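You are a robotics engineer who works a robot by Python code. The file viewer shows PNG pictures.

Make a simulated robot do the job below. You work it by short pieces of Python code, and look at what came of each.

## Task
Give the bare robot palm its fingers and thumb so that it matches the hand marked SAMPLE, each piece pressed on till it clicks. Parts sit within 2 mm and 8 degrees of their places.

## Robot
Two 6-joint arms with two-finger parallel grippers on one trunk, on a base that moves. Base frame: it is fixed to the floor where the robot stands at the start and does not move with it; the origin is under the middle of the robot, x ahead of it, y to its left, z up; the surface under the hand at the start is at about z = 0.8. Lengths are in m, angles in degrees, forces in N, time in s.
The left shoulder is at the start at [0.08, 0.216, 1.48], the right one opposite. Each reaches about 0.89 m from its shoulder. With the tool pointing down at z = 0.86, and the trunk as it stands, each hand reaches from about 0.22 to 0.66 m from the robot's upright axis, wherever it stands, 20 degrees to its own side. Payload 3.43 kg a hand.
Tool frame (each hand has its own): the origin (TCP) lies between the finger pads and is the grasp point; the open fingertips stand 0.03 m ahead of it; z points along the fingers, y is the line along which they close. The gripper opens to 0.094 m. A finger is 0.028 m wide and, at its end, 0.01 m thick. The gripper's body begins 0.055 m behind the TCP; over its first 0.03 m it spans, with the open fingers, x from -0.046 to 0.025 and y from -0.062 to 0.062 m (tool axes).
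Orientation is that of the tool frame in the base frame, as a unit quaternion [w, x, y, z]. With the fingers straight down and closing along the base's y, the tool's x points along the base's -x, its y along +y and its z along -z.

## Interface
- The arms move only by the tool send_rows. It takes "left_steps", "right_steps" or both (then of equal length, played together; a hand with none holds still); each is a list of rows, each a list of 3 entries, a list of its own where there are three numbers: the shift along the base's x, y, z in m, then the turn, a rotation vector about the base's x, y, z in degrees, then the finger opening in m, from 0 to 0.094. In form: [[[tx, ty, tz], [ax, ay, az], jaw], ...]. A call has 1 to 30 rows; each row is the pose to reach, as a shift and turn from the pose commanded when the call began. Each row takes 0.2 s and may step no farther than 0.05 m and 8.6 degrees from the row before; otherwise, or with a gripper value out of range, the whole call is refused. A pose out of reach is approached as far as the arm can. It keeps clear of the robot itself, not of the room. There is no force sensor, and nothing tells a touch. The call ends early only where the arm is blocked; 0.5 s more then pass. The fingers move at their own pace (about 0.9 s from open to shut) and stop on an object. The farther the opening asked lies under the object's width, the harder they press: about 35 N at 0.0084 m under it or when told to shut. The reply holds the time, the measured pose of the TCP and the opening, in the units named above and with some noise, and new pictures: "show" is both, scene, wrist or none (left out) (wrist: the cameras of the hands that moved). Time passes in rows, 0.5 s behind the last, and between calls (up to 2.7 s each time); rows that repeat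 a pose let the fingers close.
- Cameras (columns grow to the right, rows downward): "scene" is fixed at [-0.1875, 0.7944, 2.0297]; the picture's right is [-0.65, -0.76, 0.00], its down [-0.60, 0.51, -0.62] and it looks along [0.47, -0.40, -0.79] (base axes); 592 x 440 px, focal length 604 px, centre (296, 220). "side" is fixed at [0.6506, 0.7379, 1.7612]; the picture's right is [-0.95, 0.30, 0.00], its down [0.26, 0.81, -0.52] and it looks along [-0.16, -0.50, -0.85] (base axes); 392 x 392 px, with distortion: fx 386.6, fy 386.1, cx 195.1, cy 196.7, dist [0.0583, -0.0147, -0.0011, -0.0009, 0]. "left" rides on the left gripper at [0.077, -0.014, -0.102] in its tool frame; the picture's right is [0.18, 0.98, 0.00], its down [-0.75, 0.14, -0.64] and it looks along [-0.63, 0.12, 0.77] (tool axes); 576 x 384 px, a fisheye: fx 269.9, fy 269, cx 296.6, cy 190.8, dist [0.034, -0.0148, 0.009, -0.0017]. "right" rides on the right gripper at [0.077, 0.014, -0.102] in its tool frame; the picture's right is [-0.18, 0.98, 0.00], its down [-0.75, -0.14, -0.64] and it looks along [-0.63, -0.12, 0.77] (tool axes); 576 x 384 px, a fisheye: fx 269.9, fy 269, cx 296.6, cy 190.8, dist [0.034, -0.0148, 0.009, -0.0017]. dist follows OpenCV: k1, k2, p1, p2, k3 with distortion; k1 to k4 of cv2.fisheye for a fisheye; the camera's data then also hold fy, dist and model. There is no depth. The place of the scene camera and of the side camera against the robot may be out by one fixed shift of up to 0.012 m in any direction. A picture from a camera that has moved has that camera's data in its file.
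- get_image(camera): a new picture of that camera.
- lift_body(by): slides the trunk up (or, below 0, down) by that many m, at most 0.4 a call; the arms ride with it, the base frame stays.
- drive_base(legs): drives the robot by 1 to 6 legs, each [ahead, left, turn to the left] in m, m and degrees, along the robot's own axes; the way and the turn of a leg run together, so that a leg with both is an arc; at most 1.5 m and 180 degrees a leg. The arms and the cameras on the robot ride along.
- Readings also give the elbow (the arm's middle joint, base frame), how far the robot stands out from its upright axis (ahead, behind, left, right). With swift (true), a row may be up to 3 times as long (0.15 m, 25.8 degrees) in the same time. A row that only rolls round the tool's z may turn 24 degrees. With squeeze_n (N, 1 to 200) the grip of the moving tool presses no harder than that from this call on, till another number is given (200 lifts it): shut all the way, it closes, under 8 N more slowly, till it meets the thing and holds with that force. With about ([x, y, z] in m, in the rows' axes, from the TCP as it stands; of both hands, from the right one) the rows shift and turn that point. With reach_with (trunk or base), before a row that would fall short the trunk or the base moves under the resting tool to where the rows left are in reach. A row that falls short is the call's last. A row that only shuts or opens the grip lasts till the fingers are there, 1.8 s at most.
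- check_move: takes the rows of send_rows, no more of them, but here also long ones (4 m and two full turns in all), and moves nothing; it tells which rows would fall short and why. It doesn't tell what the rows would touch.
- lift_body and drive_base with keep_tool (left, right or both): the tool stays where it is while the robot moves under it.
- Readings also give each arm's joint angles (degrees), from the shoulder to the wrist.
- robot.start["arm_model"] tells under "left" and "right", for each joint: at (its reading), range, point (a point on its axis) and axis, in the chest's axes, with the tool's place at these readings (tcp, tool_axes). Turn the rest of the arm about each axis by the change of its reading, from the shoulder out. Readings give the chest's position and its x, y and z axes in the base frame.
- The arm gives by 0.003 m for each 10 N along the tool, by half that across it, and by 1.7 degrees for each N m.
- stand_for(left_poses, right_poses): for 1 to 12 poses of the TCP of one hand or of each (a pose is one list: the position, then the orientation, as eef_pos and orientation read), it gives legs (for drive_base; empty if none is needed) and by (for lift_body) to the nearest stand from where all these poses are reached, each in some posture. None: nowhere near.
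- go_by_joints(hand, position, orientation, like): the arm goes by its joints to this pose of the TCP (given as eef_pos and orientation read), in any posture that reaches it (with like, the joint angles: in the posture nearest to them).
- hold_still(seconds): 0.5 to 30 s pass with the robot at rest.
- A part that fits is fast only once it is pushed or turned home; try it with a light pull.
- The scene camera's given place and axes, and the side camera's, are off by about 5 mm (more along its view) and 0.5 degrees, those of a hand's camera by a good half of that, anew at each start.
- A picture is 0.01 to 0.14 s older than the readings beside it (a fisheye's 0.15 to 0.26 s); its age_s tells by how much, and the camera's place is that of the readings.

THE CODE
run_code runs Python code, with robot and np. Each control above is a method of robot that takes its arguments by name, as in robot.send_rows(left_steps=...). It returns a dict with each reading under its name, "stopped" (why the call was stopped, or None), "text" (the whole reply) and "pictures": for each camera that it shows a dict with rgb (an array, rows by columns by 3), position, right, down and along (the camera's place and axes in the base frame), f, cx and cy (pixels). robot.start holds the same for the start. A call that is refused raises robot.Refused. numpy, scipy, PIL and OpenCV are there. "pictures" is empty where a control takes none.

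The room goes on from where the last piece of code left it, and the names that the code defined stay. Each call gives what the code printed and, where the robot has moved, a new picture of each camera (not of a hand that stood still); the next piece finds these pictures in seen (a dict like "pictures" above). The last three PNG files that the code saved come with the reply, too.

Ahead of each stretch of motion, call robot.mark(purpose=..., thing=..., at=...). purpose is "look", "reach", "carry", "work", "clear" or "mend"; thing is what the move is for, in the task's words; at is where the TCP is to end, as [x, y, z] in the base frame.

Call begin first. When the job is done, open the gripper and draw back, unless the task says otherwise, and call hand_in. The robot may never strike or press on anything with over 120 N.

Request:
begin()

```text
The code runs in /workdir/runs/start0.
time: 0.0
left_eef_pos: [0.2073, 0.242, 0.9997]
left_orientation: [0.001, 0.0, 1.0, 0.0]
left_opening: 0.0938
left_joint angles: [11.9, -36.8, 0.0, 140.2, 0.0, -103.4, -11.9]
left_elbow: [-0.1014, 0.1763, 1.1677]
right_eef_pos: [0.5923, 0.0444, 1.1326]
right_orientation: [0.0, 0.0, 1.0, -0.001]
right_opening: 0.0937
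right_joint angles: [-26.9, 42.3, 0.0, 72.7, 0.0, -115.0, 26.8]
right_elbow: [0.3231, -0.0896, 1.2386]
trunk travel left (down, up): [-0.811, 0.029]
robot x, y, heading: [0.0006, -0.0044, 0.1]
stands out: [0.645, 0.332, 0.305, 0.31]
chest position: [0.0009, 0.0006, 1.4798]
chest axes: [[1.0, 0.0, -0.0002], [0.0, 1.0, -0.0001], [0.0002, 0.0001, 1.0]]
at 0 s; pictures: scene, right, left, side
```

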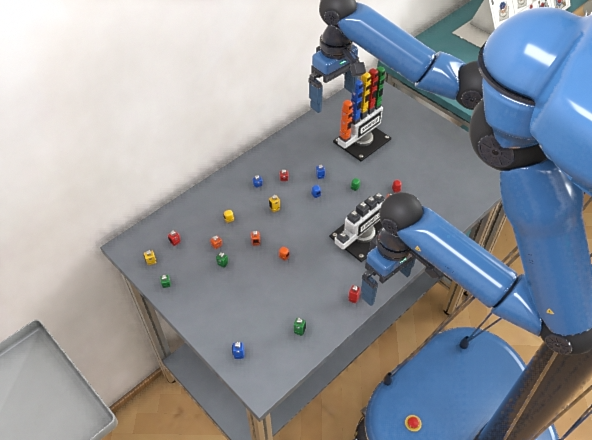

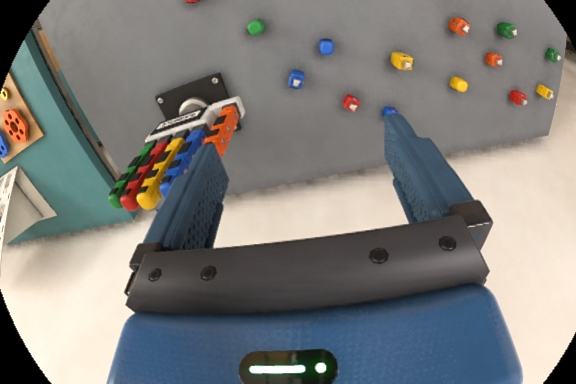

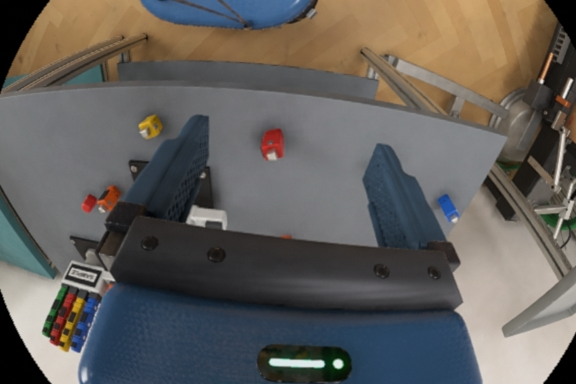

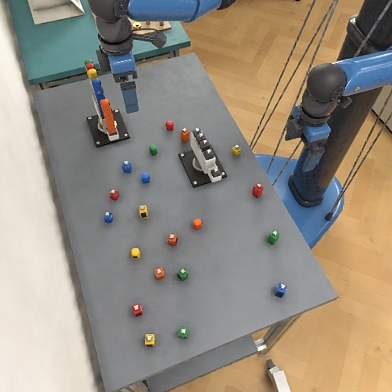

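```python
from PIL import Image
import cv2, json
st=robot.start
print(st.keys())
for k,v in st['pictures'].items():
    print(k,{a:b for a,b in v.items() if a!='rgb'})
def up(img,box,s,name):
    x0,y0,x1,y1=box
    im=Image.fromarray(img[y0:y1,x0:x1]).resize(((x1-x0)*s,(y1-y0)*s),Image.BICUBIC); im.save(name)
P=st['pictures']
up(P['scene']['rgb'],(300,50,430,280),5,'a.png')
up(P['side']['rgb'],(60,50,260,200),6,'b.png')
up(P['right']['rgb'],(90,0,330,220),5,'c.png')
print(st['arm_model'])
```

```text
dict_keys(['stopped', 'text', 'time', 'left_eef_pos', 'left_orientation', 'left_opening', 'left_joint angles', 'left_elbow', 'right_eef_pos', 'right_orientation', 'right_opening', 'right_joint angles', 'right_elbow', 'trunk travel left (down, up)', 'robot x, y, heading', 'stands out', 'chest position', 'chest axes', 'pictures', 'arm_model'])
scene {'position': array([-0.1875,  0.7944,  2.0297]), 'right': array([-0.6507, -0.7594,  0.    ]), 'down': array([-0.5982,  0.5125, -0.6161]), 'along': array([ 0.4678, -0.4008, -0.7877]), 'f': 604.4, 'cx': 296.0, 'cy': 220.0, 'age_s': 0.099}
right {'position': array([0.5154, 0.0571, 1.2335]), 'right': array([ 1.822e-01,  9.832e-01, -4.000e-04]), 'down': array([ 0.7534, -0.1394,  0.6426]), 'along': array([ 0.6317, -0.1173, -0.7662]), 'f': 269.9, 'cx': 296.6, 'cy': 190.8, 'fy': 269.0, 'dist': array([ 0.034 , -0.0148,  0.009 , -0.0017]), 'model': 'fisheye', 'age_s': 0.196}
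left {'position': array([0.1295, 0.2279, 1.1007]), 'right': array([-0.1833,  0.9831, -0.0015]), 'down': array([0.7536, 0.1415, 0.6419]), 'along': array([ 0.6312,  0.1165, -0.7668]), 'f': 269.9, 'cx': 296.6, 'cy': 190.8, 'fy': 269.0, 'dist': array([ 0.034 , -0.0148,  0.009 , -0.0017]), 'model': 'fisheye', 'age_s': 0.223}
side {'position': array([0.6506, 0.7379, 1.7612]), 'right': array([-0.9529,  0.3033,  0.    ]), 'down': array([ 0.2587,  0.8129, -0.5217]), 'along': array([-0.1582, -0.4971, -0.8531]), 'f': 386.6, 'cx': 195.1, 'cy': 196.7, 'fy': 386.1, 'dist': array([ 0.0583, -0.0147, -0.0011, -0.0009,  0.    ]), 'model': 'radial', 'age_s': 0.112}
{'left': {'at': [11.91, -36.81, 0.0, 140.19, 0.0, -103.36, -11.9], 'range': [[-107.0, 107.0], [-66.0, 124.0], [0.0, 0.0], [2.0, 147.0], [-164.0, 164.0], [-115.0, 115.0], [-172.0, 172.0]], 'point': [[0.0798, 0.2155, 0.1021], [0.0798, 0.2155, 0.0002], [0.016, 0.2021, -0.0868], [-0.1037, 0.1769, -0.3122], [0.0015, 0.199, -0.3246], [0.207, 0.2424, -0.2746], [0.207, 0.2424, -0.3446]], 'axis': [[-0.0002, -0.0001, 1.0], [0.2063, -0.9785, 0.0], [0.0, 0.0, 0.0], [0.2063, -0.9785, 0.0], [-0.9519, -0.2007, -0.2317], [0.2063, -0.9785, 0.0], [-0.0006, -0.0001, 1.0]], 'slides': [False, False, False, False, False, False, False], 'tcp': [0.2071, 0.2424, -0.4796], 'tool_axes': [[-1.0, -0.0001, -0.0006], [-0.0002, 1.0, 0.0001], [0.0006, 0.0001, -1.0]]}, 'right': {'at': [-26.87, 42.28, 0.0, 72.73, -0.02, -115.0, 26.83], 'range': [[-107.0, 107.0], [-66.0, 124.0], [0.0, 0.0], [2.0, 147.0], [-164.0, 164.0], [-115.0, 115.0], [-172.0, 172.0]], 'point': [[0.0798, -0.2157, 0.1021], [0.0798, -0.2157, 0.0002], [0.145, -0.1826, -0.0802], [0.3217, -0.0931, -0.243], [0.4178, -0.0444, -0.2336], [0.5924, 0.044, -0.1423], [0.5924, 0.044, -0.2123]], 'axis': [[0.0002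, 0.0001, -1.0], [0.452, -0.892, 0.0], [0.0, 0.0, 0.0], [0.452, -0.892, 0.0], [0.8083, 0.4096, 0.4229], [0.4519, -0.8921, 0.0003], [0.0004, -0.0002, -1.0]], 'slides': [False, False, False, False, False, False, False], 'tcp': [0.5925, 0.044, -0.3473], 'tool_axes': [[-1.0, -0.0006, -0.0004], [-0.0006, 1.0, -0.0002], [0.0004, -0.0002, -1.0]]}}
at 0 s; pictures: a.png, b.png, c.png
```

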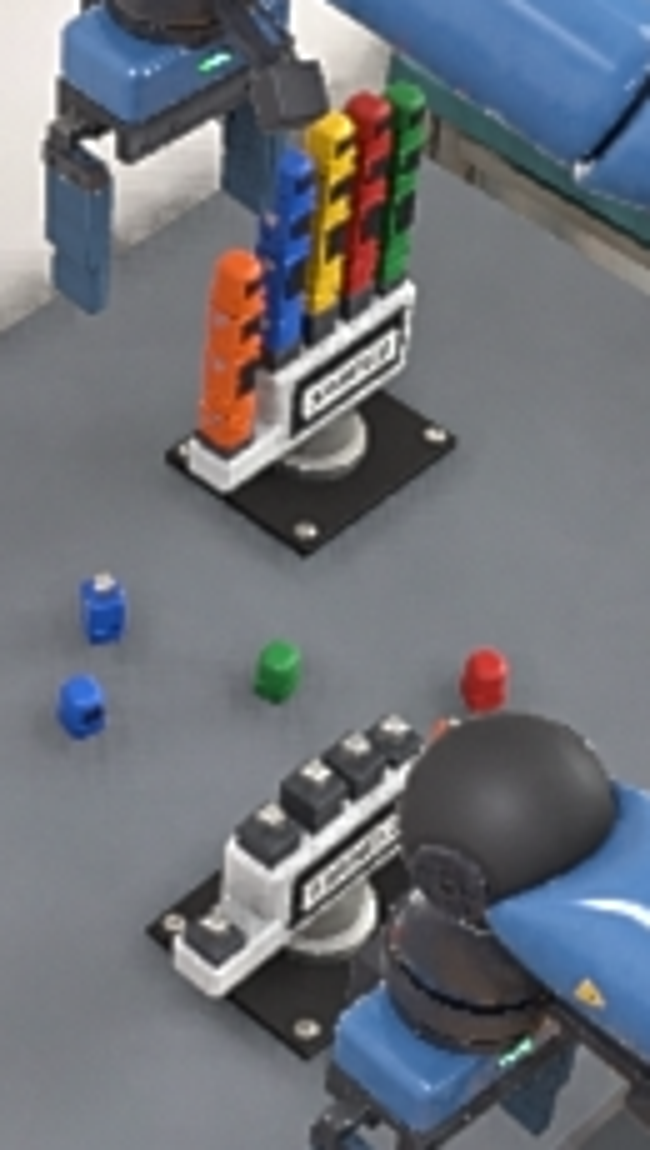

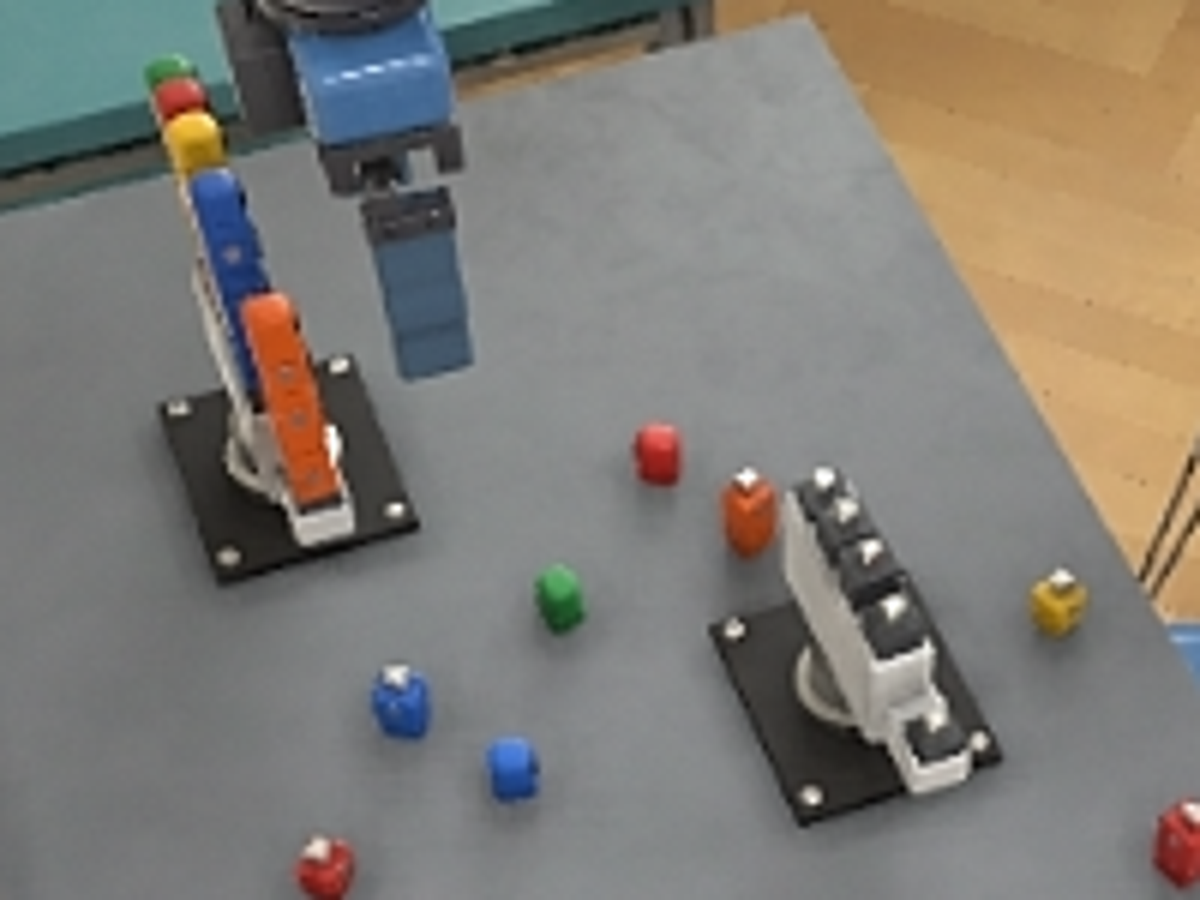

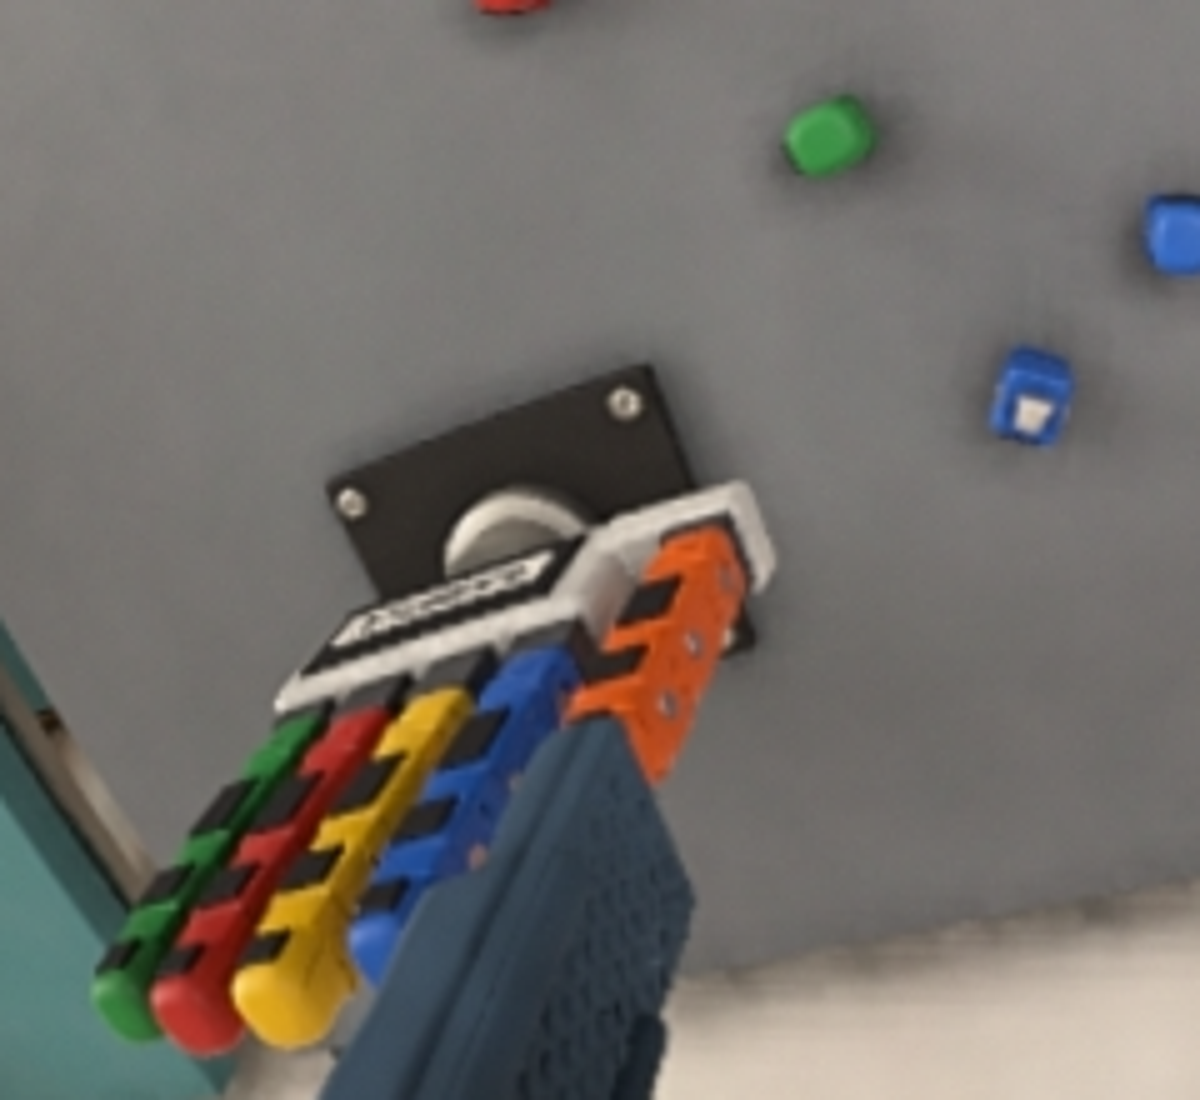

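```python
def grab(cam,n=6):
    ims=[]
    for i in range(n):
        r=robot.get_image(camera=cam)
        p=r['pictures'][cam]; ims.append(p['rgb'].astype(np.float32))
    p=dict(p); p['rgb']=np.clip(np.mean(ims,0)+.5,0,255).astype(np.uint8)
    return p
r=robot.get_image(camera='scene'); print(r.keys()); print(r['text'])
A={c:grab(c,8) for c in ['scene','side','left','right']}
def up(img,box,s,name=None):
    x0,y0,x1,y1=box
    im=Image.fromarray(img[y0:y1,x0:x1]).resize((int((x1-x0)*s),int((y1-y0)*s)),Image.LANCZOS)
    if name: im.save(name)
    return im
up(A['scene']['rgb'],(135,155,335,365),6,'a.png')
up(A['side']['rgb'],(90,110,300,360),5,'b.png')
up(A['right']['rgb'],(230,0,576,130),4,'c.png')
```

```text
dict_keys(['stopped', 'text', 'taken', 'pictures'])
taken
at 0 s; pictures: a.png, b.png, c.png
```

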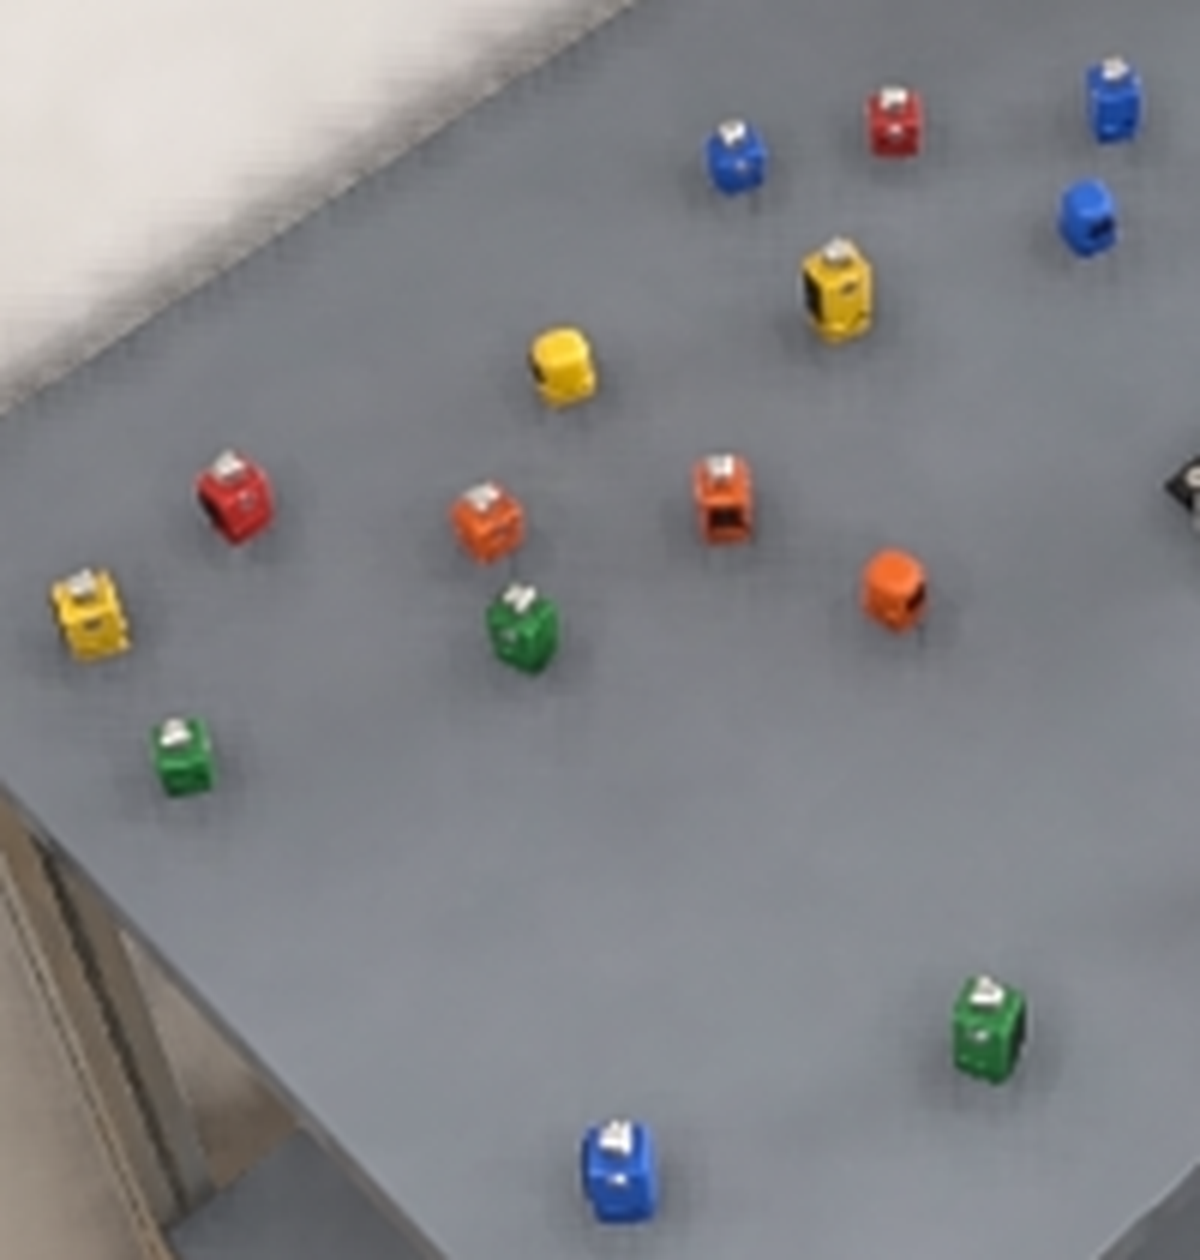

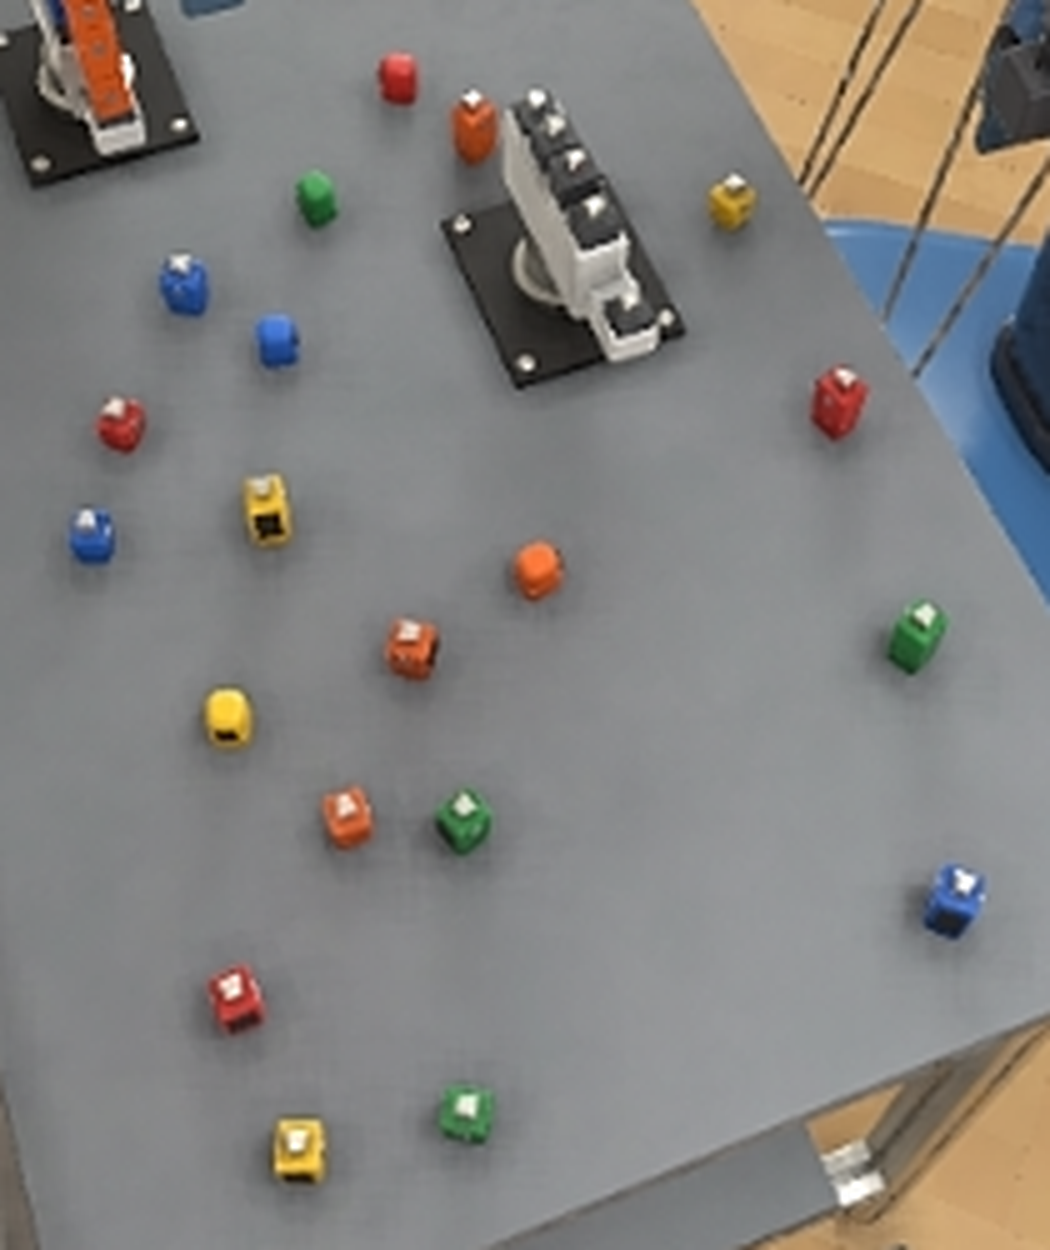

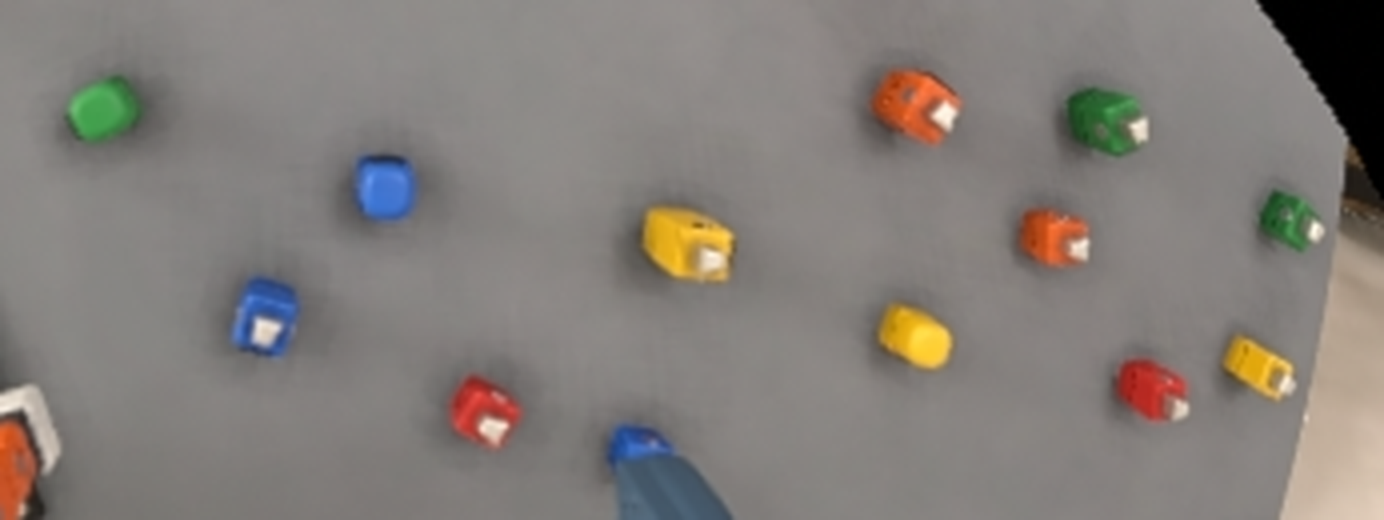

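```python
def tile(ims,cols,name):
    w=max(i.width for i in ims);h=max(i.height for i in ims)
    rows=(len(ims)+cols-1)//cols
    o=Image.new('RGB',(w*cols,h*rows))
    for k,i in enumerate(ims): o.paste(i,((k%cols)*w,(k//cols)*h))
    o.save(name)
def crop(img,u,v,r,s):
    pad=cv2.copyMakeBorder(img,r,r,r,r,cv2.BORDER_CONSTANT)
    u=int(round(u));v=int(round(v))
    return Image.fromarray(pad[v:v+2*r,u:u+2*r]).resize((int(2*r*s),int(2*r*s)),Image.LANCZOS)
L=A['left']['rgb']
tile([crop(L,272,145,25,8),crop(L,150,126,25,8),crop(L,102,200,25,8),crop(L,448,208,25,8),crop(L,207,218,25,8),crop(L,75,310,50,4)],3,'a.png')
up(A['scene']['rgb'],(325,60,400,165),11,'b.png')
up(A['right']['rgb'],(100,65,260,220),7,'c.png')
```

```text
at 0 s; pictures: a.png, b.png, c.png
```

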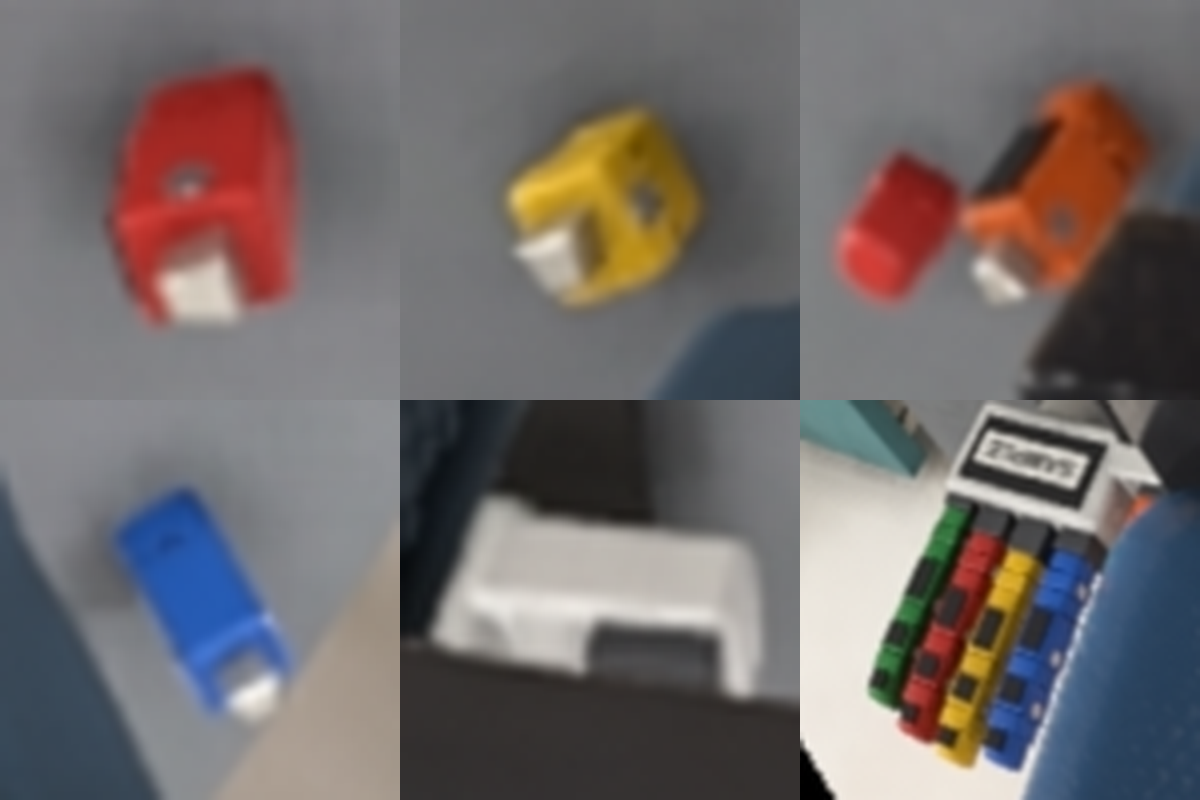

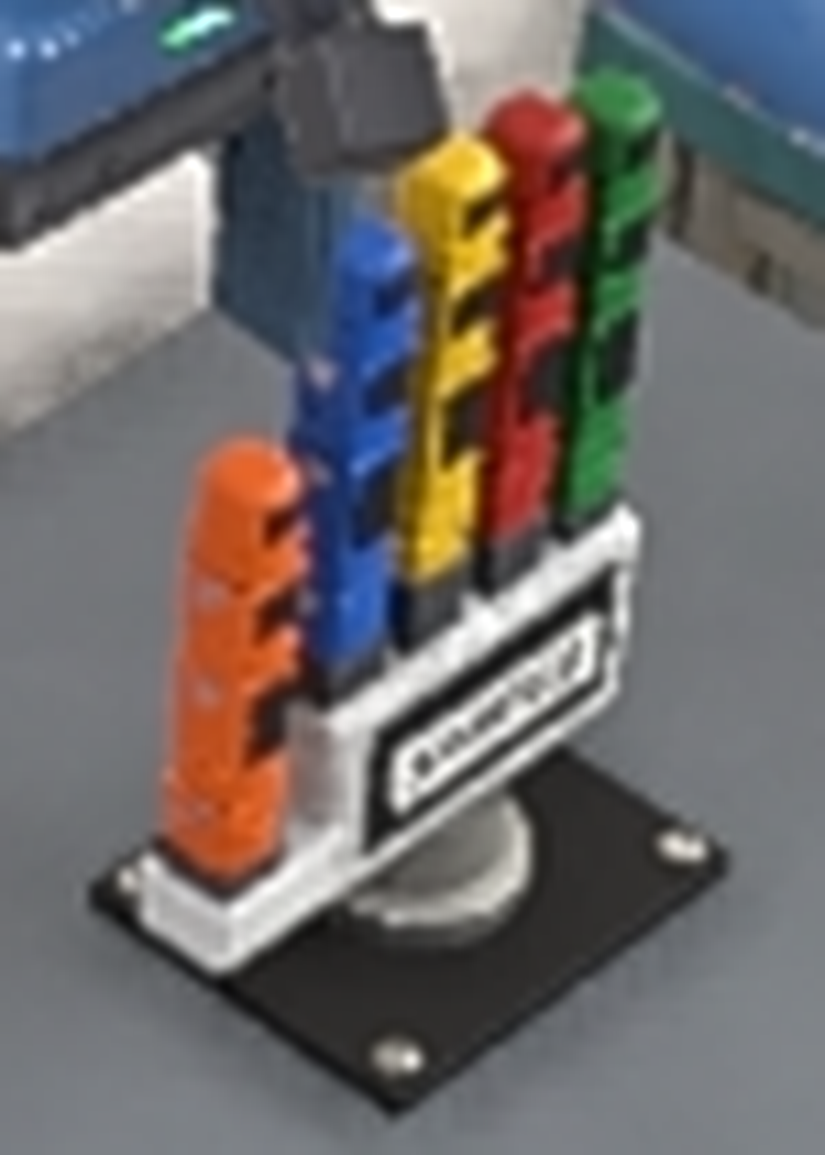

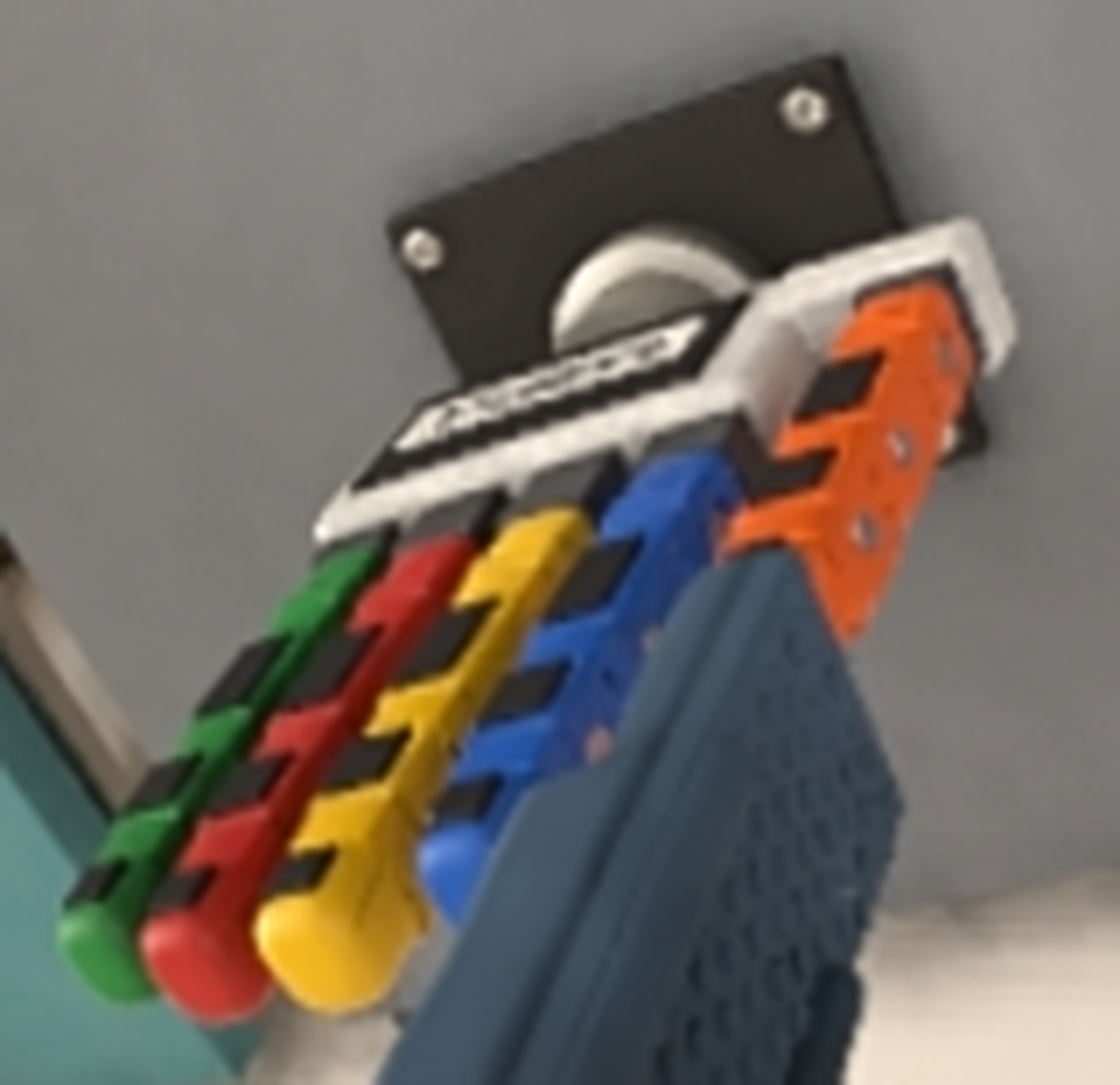

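```python
from scipy.spatial.transform import Rotation as Rot
from scipy.optimize import least_squares
def camR(p):
    R=np.array([p['right'],p['down'],p['along']],float)
    U,S,Vt=np.linalg.svd(R); return U@Vt
def proj(p,X):
    X=np.atleast_2d(np.asarray(X,float)); c=(X-p['position'])@camR(p).T
    f=p['f'];fy=p.get('fy',f);m=p.get('model')
    if m=='fisheye':
        r=np.hypot(c[:,0],c[:,1])+1e-12; th=np.arctan2(r,c[:,2]);k=p['dist']
        td=th*(1+k[0]*th**2+k[1]*th**4+k[2]*th**6+k[3]*th**8)
        x=c[:,0]/r*td;y=c[:,1]/r*td
    else:
        x=c[:,0]/c[:,2];y=c[:,1]/c[:,2]
        if m=='radial':
            k1,k2,p1,p2,k3=p['dist'];r2=x*x+y*y;g=1+k1*r2+k2*r2**2+k3*r2**3
            x,y=x*g+2*p1*x*y+p2*(r2+2*x*x),y*g+p1*(r2+2*y*y)+2*p2*x*y
    return np.stack([f*x+p['cx'],fy*y+p['cy']],1)
def ray(p,uv):
    uv=np.atleast_2d(np.asarray(uv,float));f=p['f'];fy=p.get('fy',f);m=p.get('model')
    x=(uv[:,0]-p['cx'])/f;y=(uv[:,1]-p['cy'])/fy
    if m=='fisheye':
        td=np.hypot(x,y)+1e-12;th=td.copy();k=p['dist']
        for i in range(20): th=td/(1+k[0]*th**2+k[1]*th**4+k[2]*th**6+k[3]*th**8)
        d=np.stack([x/td*np.sin(th),y/td*np.sin(th),np.cos(th)],1)
    else:
        if m=='radial':
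            k1,k2,p1,p2,k3=p['dist'];x0,y0=x.copy(),y.copy()
            for i in range(20):
                r2=x*x+y*y;g=1+k1*r2+k2*r2**2+k3*r2**3
                x,y=(x0-2*p1*x*y-p2*(r2+2*x*x))/g,(y0-p1*(r2+2*y*y)-2*p2*x*y)/g
        d=np.stack([x,y,np.ones_like(x)],1);d/=np.linalg.norm(d,axis=1,keepdims=True)
    return d@camR(p)
def onz(p,uv,z):
    d=ray(p,uv);t=(z-p['position'][2])/d[:,2];return p['position']+d*t[:,None]
def tri(obs):
    M=np.zeros((3,3));b=np.zeros(3)
    for p,uv in obs:
        d=ray(p,uv)[0];Q=np.eye(3)-np.outer(d,d);M+=Q;b+=Q@p['position']
    X=np.linalg.solve(M,b)
    return X,[np.round(proj(p,X)[0]-uv,1) for p,uv in obs]
np.set_printoptions(precision=4,suppress=True,linewidth=160)
sc=lambda x,y:(135+x/6-.5,155+y/6-.5)
sd=lambda x,y:(90+x/5-.5,110+y/5-.5)
rt=lambda x,y:(230+x/4-.5,y/4-.5)
pts={
'b?1':dict(scene=sc(1114,68),side=sd(180,262),right=rt(266,331)),
'b_tip':dict(scene=sc(1087,195),side=sd(277,330),right=rt(386,192)),
'r?1':dict(scene=sc(893,97),side=sd(114,406),right=rt(492,429)),
'b?2':dict(scene=sc(732,131),side=sd(86,518)),
'y_long':dict(scene=sc(837,250),side=sd(261,485),right=rt(711,261)),
'y_tip':dict(scene=sc(560,345),side=sd(227,705),right=rt(930,346)),
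'o?1':dict(scene=sc(721,465),side=sd(408,630),right=rt(943,116)),
'o?2':dict(scene=sc(482,495),side=sd(346,804),right=rt(1077,248)),
'g?1':dict(scene=sc(519,597),side=sd(464,803),right=rt(1138,129)),
'r?2':dict(scene=sc(228,464),side=sd(231,986),right=rt(1178,407)),
'y?1':dict(scene=sc(81,582),side=sd(296,1141),right=rt(1286,385)),
'g?2':dict(scene=sc(174,731),side=sd(467,1105),right=rt(1314,230)),
'o_tip':dict(scene=sc(893,568),side=sd(538,560)),
'g_long':dict(scene=sc(986,990),side=sd(924,613)),
'b_long':dict(scene=sc(616,1135),side=sd(964,880),left=(448-25+255/8-.5,208-25+298/8-.5)),
'r_long':dict(side=sd(846,376),left=(272-25+200/8-.5,145-25+290/8-.5)),
'y?2':dict(side=sd(736,183),left=(150-25+150/8-.5,126-25+260/8-.5)),
'o_long':dict(side=sd(472,98),left=(102-25+198/8-.5,200-25+282/8-.5)),
'r_tip':dict(side=sd(398,65),left=(102-25+72/8-.5,200-25+265/8-.5),scene=(300+485/5-.5,50+662/5-.5)),
'g_tip':dict(side=sd(316,184),right=rt(102,111),scene=(300+279/5-.5,50+655/5-.5)),
'P0':dict(side=sd(630,300),scene=(300+215/5-.5,50+921/5-.5)),
'P1':dict(side=sd(596,204),scene=(300+272/5-.5,50+815/5-.5)),
'P2':dict(side=sd(575,158),scene=(300+316/5-.5,50+770/5-.5)),
'P3':dict(side=sd(555,124),scene=(300+356/5-.5,50+745/5-.5)),
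'P4':dict(side=sd(537,97),scene=(300+395/5-.5,50+725/5-.5)),
}
X0={}
for k,v in pts.items():
    X,e=tri([(A[c],uv) for c,uv in v.items()]);X0[k]=X;print(k,X,list(v),e)
```

```text
b?1 [0.6314 0.0239 0.8359] ['scene', 'side', 'right'] [array([-4.8, -1.1]), array([2.6, 0.1]), array([-7. , -0.8])]
b_tip [0.5884 0.0777 0.8246] ['scene', 'side', 'right'] [array([-4.8, -0.6]), array([ 2.2, -0.6]), array([-6.2, -1. ])]
r?1 [0.6877 0.1065 0.8305] ['scene', 'side', 'right'] [array([-4.8, -1.6]), array([ 3. , -0.4]), array([-5.6, -1.2])]
b?2 [0.7274 0.1534 0.8008] ['scene', 'side'] [array([-0.2,  0.3]), array([-0.1, -0.3])]
y_long [0.6213 0.1921 0.8496] ['scene', 'side', 'right'] [array([-4.9, -1.7]), array([ 2.9, -0.9]), array([-5.5, -1.8])]
y_tip [0.6693 0.3031 0.8295] ['scene', 'side', 'right'] [array([-4. , -1.8]), array([ 2.7, -1.1]), array([-3.6, -1.5])]
o?1 [0.5689 0.2955 0.8399] ['scene', 'side', 'right'] [array([-4.6, -1.9]), array([ 2.6, -1. ]), array([-4.7, -2.2])]
o?2 [0.6248 0.375  0.8317] ['scene', 'side', 'right'] [array([-3.9, -1.9]), array([ 2.5, -1.1]), array([-3.4, -1.8])]
g?1 [0.569  0.3961 0.8399] ['scene', 'side', 'right'] [array([-4. , -2.2]), array([ 2.4, -0.9]), array([-3.7, -2.2])]
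r?2 [0.6996 0.4479 0.8392] ['scene', 'side', 'right'] [array([-3.7, -1.6]), array([ 2.7, -1.6]), array([-2.6, -1.1])]
y?1 [0.6879 0.5251 0.8392] ['scene', 'side', 'right'] [array([-3.6, -1.7]), array([ 2.4, -1.7]), array([-2.2, -1.4])]
g?2 [0.6094 0.5329 0.8306] ['scene', 'side', 'right'] [array([-3.5, -1.9]), array([ 2.3, -1.2]), array([-2.4, -1.5])]
o_tip [0.492  0.2555 0.8013] ['scene', 'side'] [array([-0.6,  0.7]), array([-0.3, -0.7])]
g_long [0.3084 0.3621 0.8254] ['scene', 'side'] [array([-0.3,  0.4]), array([-0.1, -0.4])]
b_long [0.3493 0.5089 0.8449] ['scene', 'side', 'left'] [array([-2.8, -1.5]), array([ 2.4, -0.8]), array([-2.5, -2. ])]
r_long [0.2963 0.226  0.8467] ['side', 'left'] [array([1.1, 1.1]), array([-3.5,  1.6])]
y?2 [0.2999 0.0608 0.8255] ['side', 'left'] [array([0.3, 0.9]), array([-2.1,  0.7])]
o_long [ 0.4397 -0.0377  0.8441] ['side', 'left'] [array([0.2, 1. ]), array([-1.8,  0.5])]
r_tip [ 0.4669 -0.1068  0.8158] ['side', 'left', 'scene'] [array([ 0.9, -0.1]), array([-3.6, -3.6]), array([-4.3, -1.2])]
g_tip [ 0.5391 -0.0205  0.8201] ['side', 'right', 'scene'] [array([2.3, 0.5]), array([-8.2, -0.1]), array([-4.8, -0.5])]
P0 [0.4009 0.1436 0.862 ] ['side', 'scene'] [array([-0.1, -0.4]), array([-0.3,  0.4])]
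P1 [0.4086 0.1022 0.9027] ['side', 'scene'] [array([-0.1, -0.4]), array([-0.2,  0.4])]
P2 [0.4112 0.0715 0.9091] ['side', 'scene'] [array([-0.2, -0.5]), array([-0.4,  0.6])]
P3 [0.4129 0.0414 0.9041] ['side', 'scene'] [array([-0.1, -0.3]), array([-0.2,  0.3])]
P4 [0.4142 0.0117 0.8954] ['side', 'scene'] [array([-0.1, -0.2]), array([-0.1,  0.2])]
at 0 s; pictures: none, as the robot has not moved
```

```python
def adj(p,dp):
    q=dict(p);R=camR(p)@Rot.from_rotvec(dp[3:]).as_matrix().T
    q['position']=p['position']+dp[:3];q['right'],q['down'],q['along']=R;return q
names=list(pts)
cams=['scene','side','left','right']
def unpack(x):
    sh=x[:3];C={}
    for i,c in enumerate(cams):
        d=x[3+6*i:9+6*i].copy()
        if i<2:d[:3]+=sh
        C[c]=adj(A[c],d)
    return C,x[27:].reshape(-1,3)
def res(x):
    C,X=unpack(x);r=[x[:3]/.008]
    for i,c in enumerate(cams):
        s=1 if i<2 else .5
        r+=[x[3+6*i:6+6*i]/(.005*s),x[6+6*i:9+6*i]/(np.radians(.4)*s)]
    for j,k in enumerate(names):
        for c,uv in pts[k].items(): r.append((proj(C[c],X[j])[0]-uv)/.5)
    return np.concatenate(r)
s=least_squares(res,np.r_[np.zeros(27),np.concatenate([X0[k] for k in names])],loss='soft_l1')
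C,X=unpack(s.x);print(s.x[:3],s.x[3:27].reshape(4,6))
for j,k in enumerate(names):
    X0[k]=X[j];print(k,X[j],[np.round(proj(C[c],X[j])[0]-uv,1) for c,uv in pts[k].items()])
print('table',onz(C['scene'],[(261,417),(101,247),(500,200)],.8),onz(C['side'],[(337,297),(194,53),(34,92)],.8))
print('edge',onz(C['left'],[(100,85),(280,90),(505,135)],.8))
for z in(.1,.2,.3):print('base',z,onz(C['left'],[(230,29),(150,12),(310,10)],z), onz(C['left'],[(120,63),(378,82)],z))
Image.fromarray(A['left']['rgb']).resize((1152,768)).save('a.png')
Image.fromarray(A['scene']['rgb']).resize((1184,880)).save('b.png')
```

```text
[ 0.0039  0.0069 -0.0022] [[ 0.0016  0.0002 -0.0024  0.0013 -0.0039  0.0066]
 [-0.0002  0.0019  0.0014  0.0004  0.0063 -0.0025]
 [-0.0001  0.0014  0.0004  0.0009 -0.0005  0.0004]
 [-0.0003 -0.0023 -0.0002 -0.0008  0.0001  0.0003]]
b?1 [0.6345 0.0313 0.8351] [array([ 0.1, -0.1]), array([0.1, 0.2]), array([-0.,  0.])]
b_tip [0.5916 0.0842 0.8221] [array([0.2, 0.6]), array([-0.3, -0.4]), array([0.2, 0.1])]
r?1 [0.6922 0.1131 0.8264] [array([-0.1, -0.3]), array([0.1, 0.2]), array([-0.1, -0.1])]
b?2 [0.7214 0.1812 0.8274] [array([ 0.1, -0.2]), array([0.1, 0.2])]
y_long [0.6254 0.1995 0.8452] [array([-0.4, -0.1]), array([ 0.2, -0.1]), array([-0.1, -0.1])]
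y_tip [0.6737 0.3112 0.8242] [array([ 0.1, -0. ]), array([-0.1,  0.1]), array([ 0.1, -0. ])]
o?1 [0.5722 0.3037 0.8358] [array([-0.3, -0.1]), array([ 0.2, -0.1]), array([-0.1, -0. ])]
o?2 [0.6285 0.3838 0.8271] [array([ 0.1, -0. ]), array([-0. ,  0.1]), array([ 0., -0.])]
g?1 [0.5721 0.4051 0.8359] [array([-0. , -0.2]), array([0.1, 0.2]), array([-0.1, -0.1])]
r?2 [0.7038 0.4574 0.8344] [array([0. , 0.2]), array([-0. , -0.1]), array([0. , 0.1])]
y?1 [0.6918 0.5351 0.835 ] [array([-0. ,  0.1]), array([-0.2, -0.1]), array([ 0.1, -0.1])]
g?2 [0.6124 0.5427 0.8268] [array([0.2, 0. ]), array([0. , 0.1]), array([0. , 0.1])]
o_tip [0.4923 0.2779 0.8238] [array([-0.2,  0.2]), array([-0.1, -0.3])]
g_long [0.3123 0.3808 0.845 ] [array([ 0., -0.]), array([0. , 0.1])]
b_long [0.3532 0.519  0.845 ] [array([ 0.1, -0. ]), array([-0.1,  0.1]), array([0.1, 0. ])]
r_long [0.294  0.2312 0.8466] [array([0.1, 0.1]), array([-0.,  0.])]
y?2 [0.2965 0.068  0.8292] [array([-0.1, -0.3]), array([ 0.1, -0. ])]
o_long [ 0.4355 -0.0298  0.8463] [array([0. , 0.1]), array([-0.1,  0. ])]
r_tip [ 0.4671 -0.0916  0.8228] [array([-0.1, -0.1]), array([-0.,  0.]), array([-0. ,  0.1])]
g_tip [ 0.5415 -0.011   0.8241] [array([0.2, 0.1]), array([-0.1,  0. ]), array([-0.1, -0.1])]
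P0 [0.4033 0.1682 0.883 ] [array([-0., -0.]), array([-0.,  0.])]
P1 [0.4111 0.1278 0.9228] [array([-0., -0.]), array([-0.,  0.])]
P2 [0.4136 0.0978 0.9294] [array([-0.1, -0.3]), array([-0.1,  0.2])]
P3 [0.4153 0.0687 0.9247] [array([0., 0.]), array([ 0., -0.])]
P4 [0.4165 0.0401 0.9167] [array([0. , 0.1]), array([ 0. , -0.1])]
table [[ 0.2097  0.5701  0.8   ]
 [ 0.8054  0.6092  0.8   ]
 [ 0.258  -0.2707  0.8   ]] [[ 0.2205  0.5751  0.8   ]
 [ 0.2796 -0.414   0.8   ]
 [ 0.8655 -0.3797  0.8   ]]
edge [[ 0.2468 -0.0108  0.8   ]
 [ 0.2324  0.2289  0.8   ]
 [ 0.2127  0.5617  0.8   ]]
base 0.1 [[ 0.2636  0.0147  0.1   ]
 [ 0.2115 -0.3018  0.1   ]
 [ 0.1542  0.2795  0.1   ]] [[ 0.4185 -0.4473  0.1   ]
 [ 0.3596  0.5892  0.1   ]]
base 0.2 [[ 0.2502  0.0361  0.2   ]
 [ 0.2033 -0.2488  0.2   ]
 [ 0.1517  0.2745  0.2   ]] [[ 0.3896 -0.3798  0.2   ]
 [ 0.3366  0.5533  0.2   ]]
base 0.3 [[ 0.2368  0.0576  0.3   ]
 [ 0.1951 -0.1957  0.3   ]
 [ 0.1492  0.2695  0.3   ]] [[ 0.3608 -0.3122  0.3   ]
 [ 0.3136  0.5173  0.3   ]]
at 0 s; pictures: a.png, b.png
```

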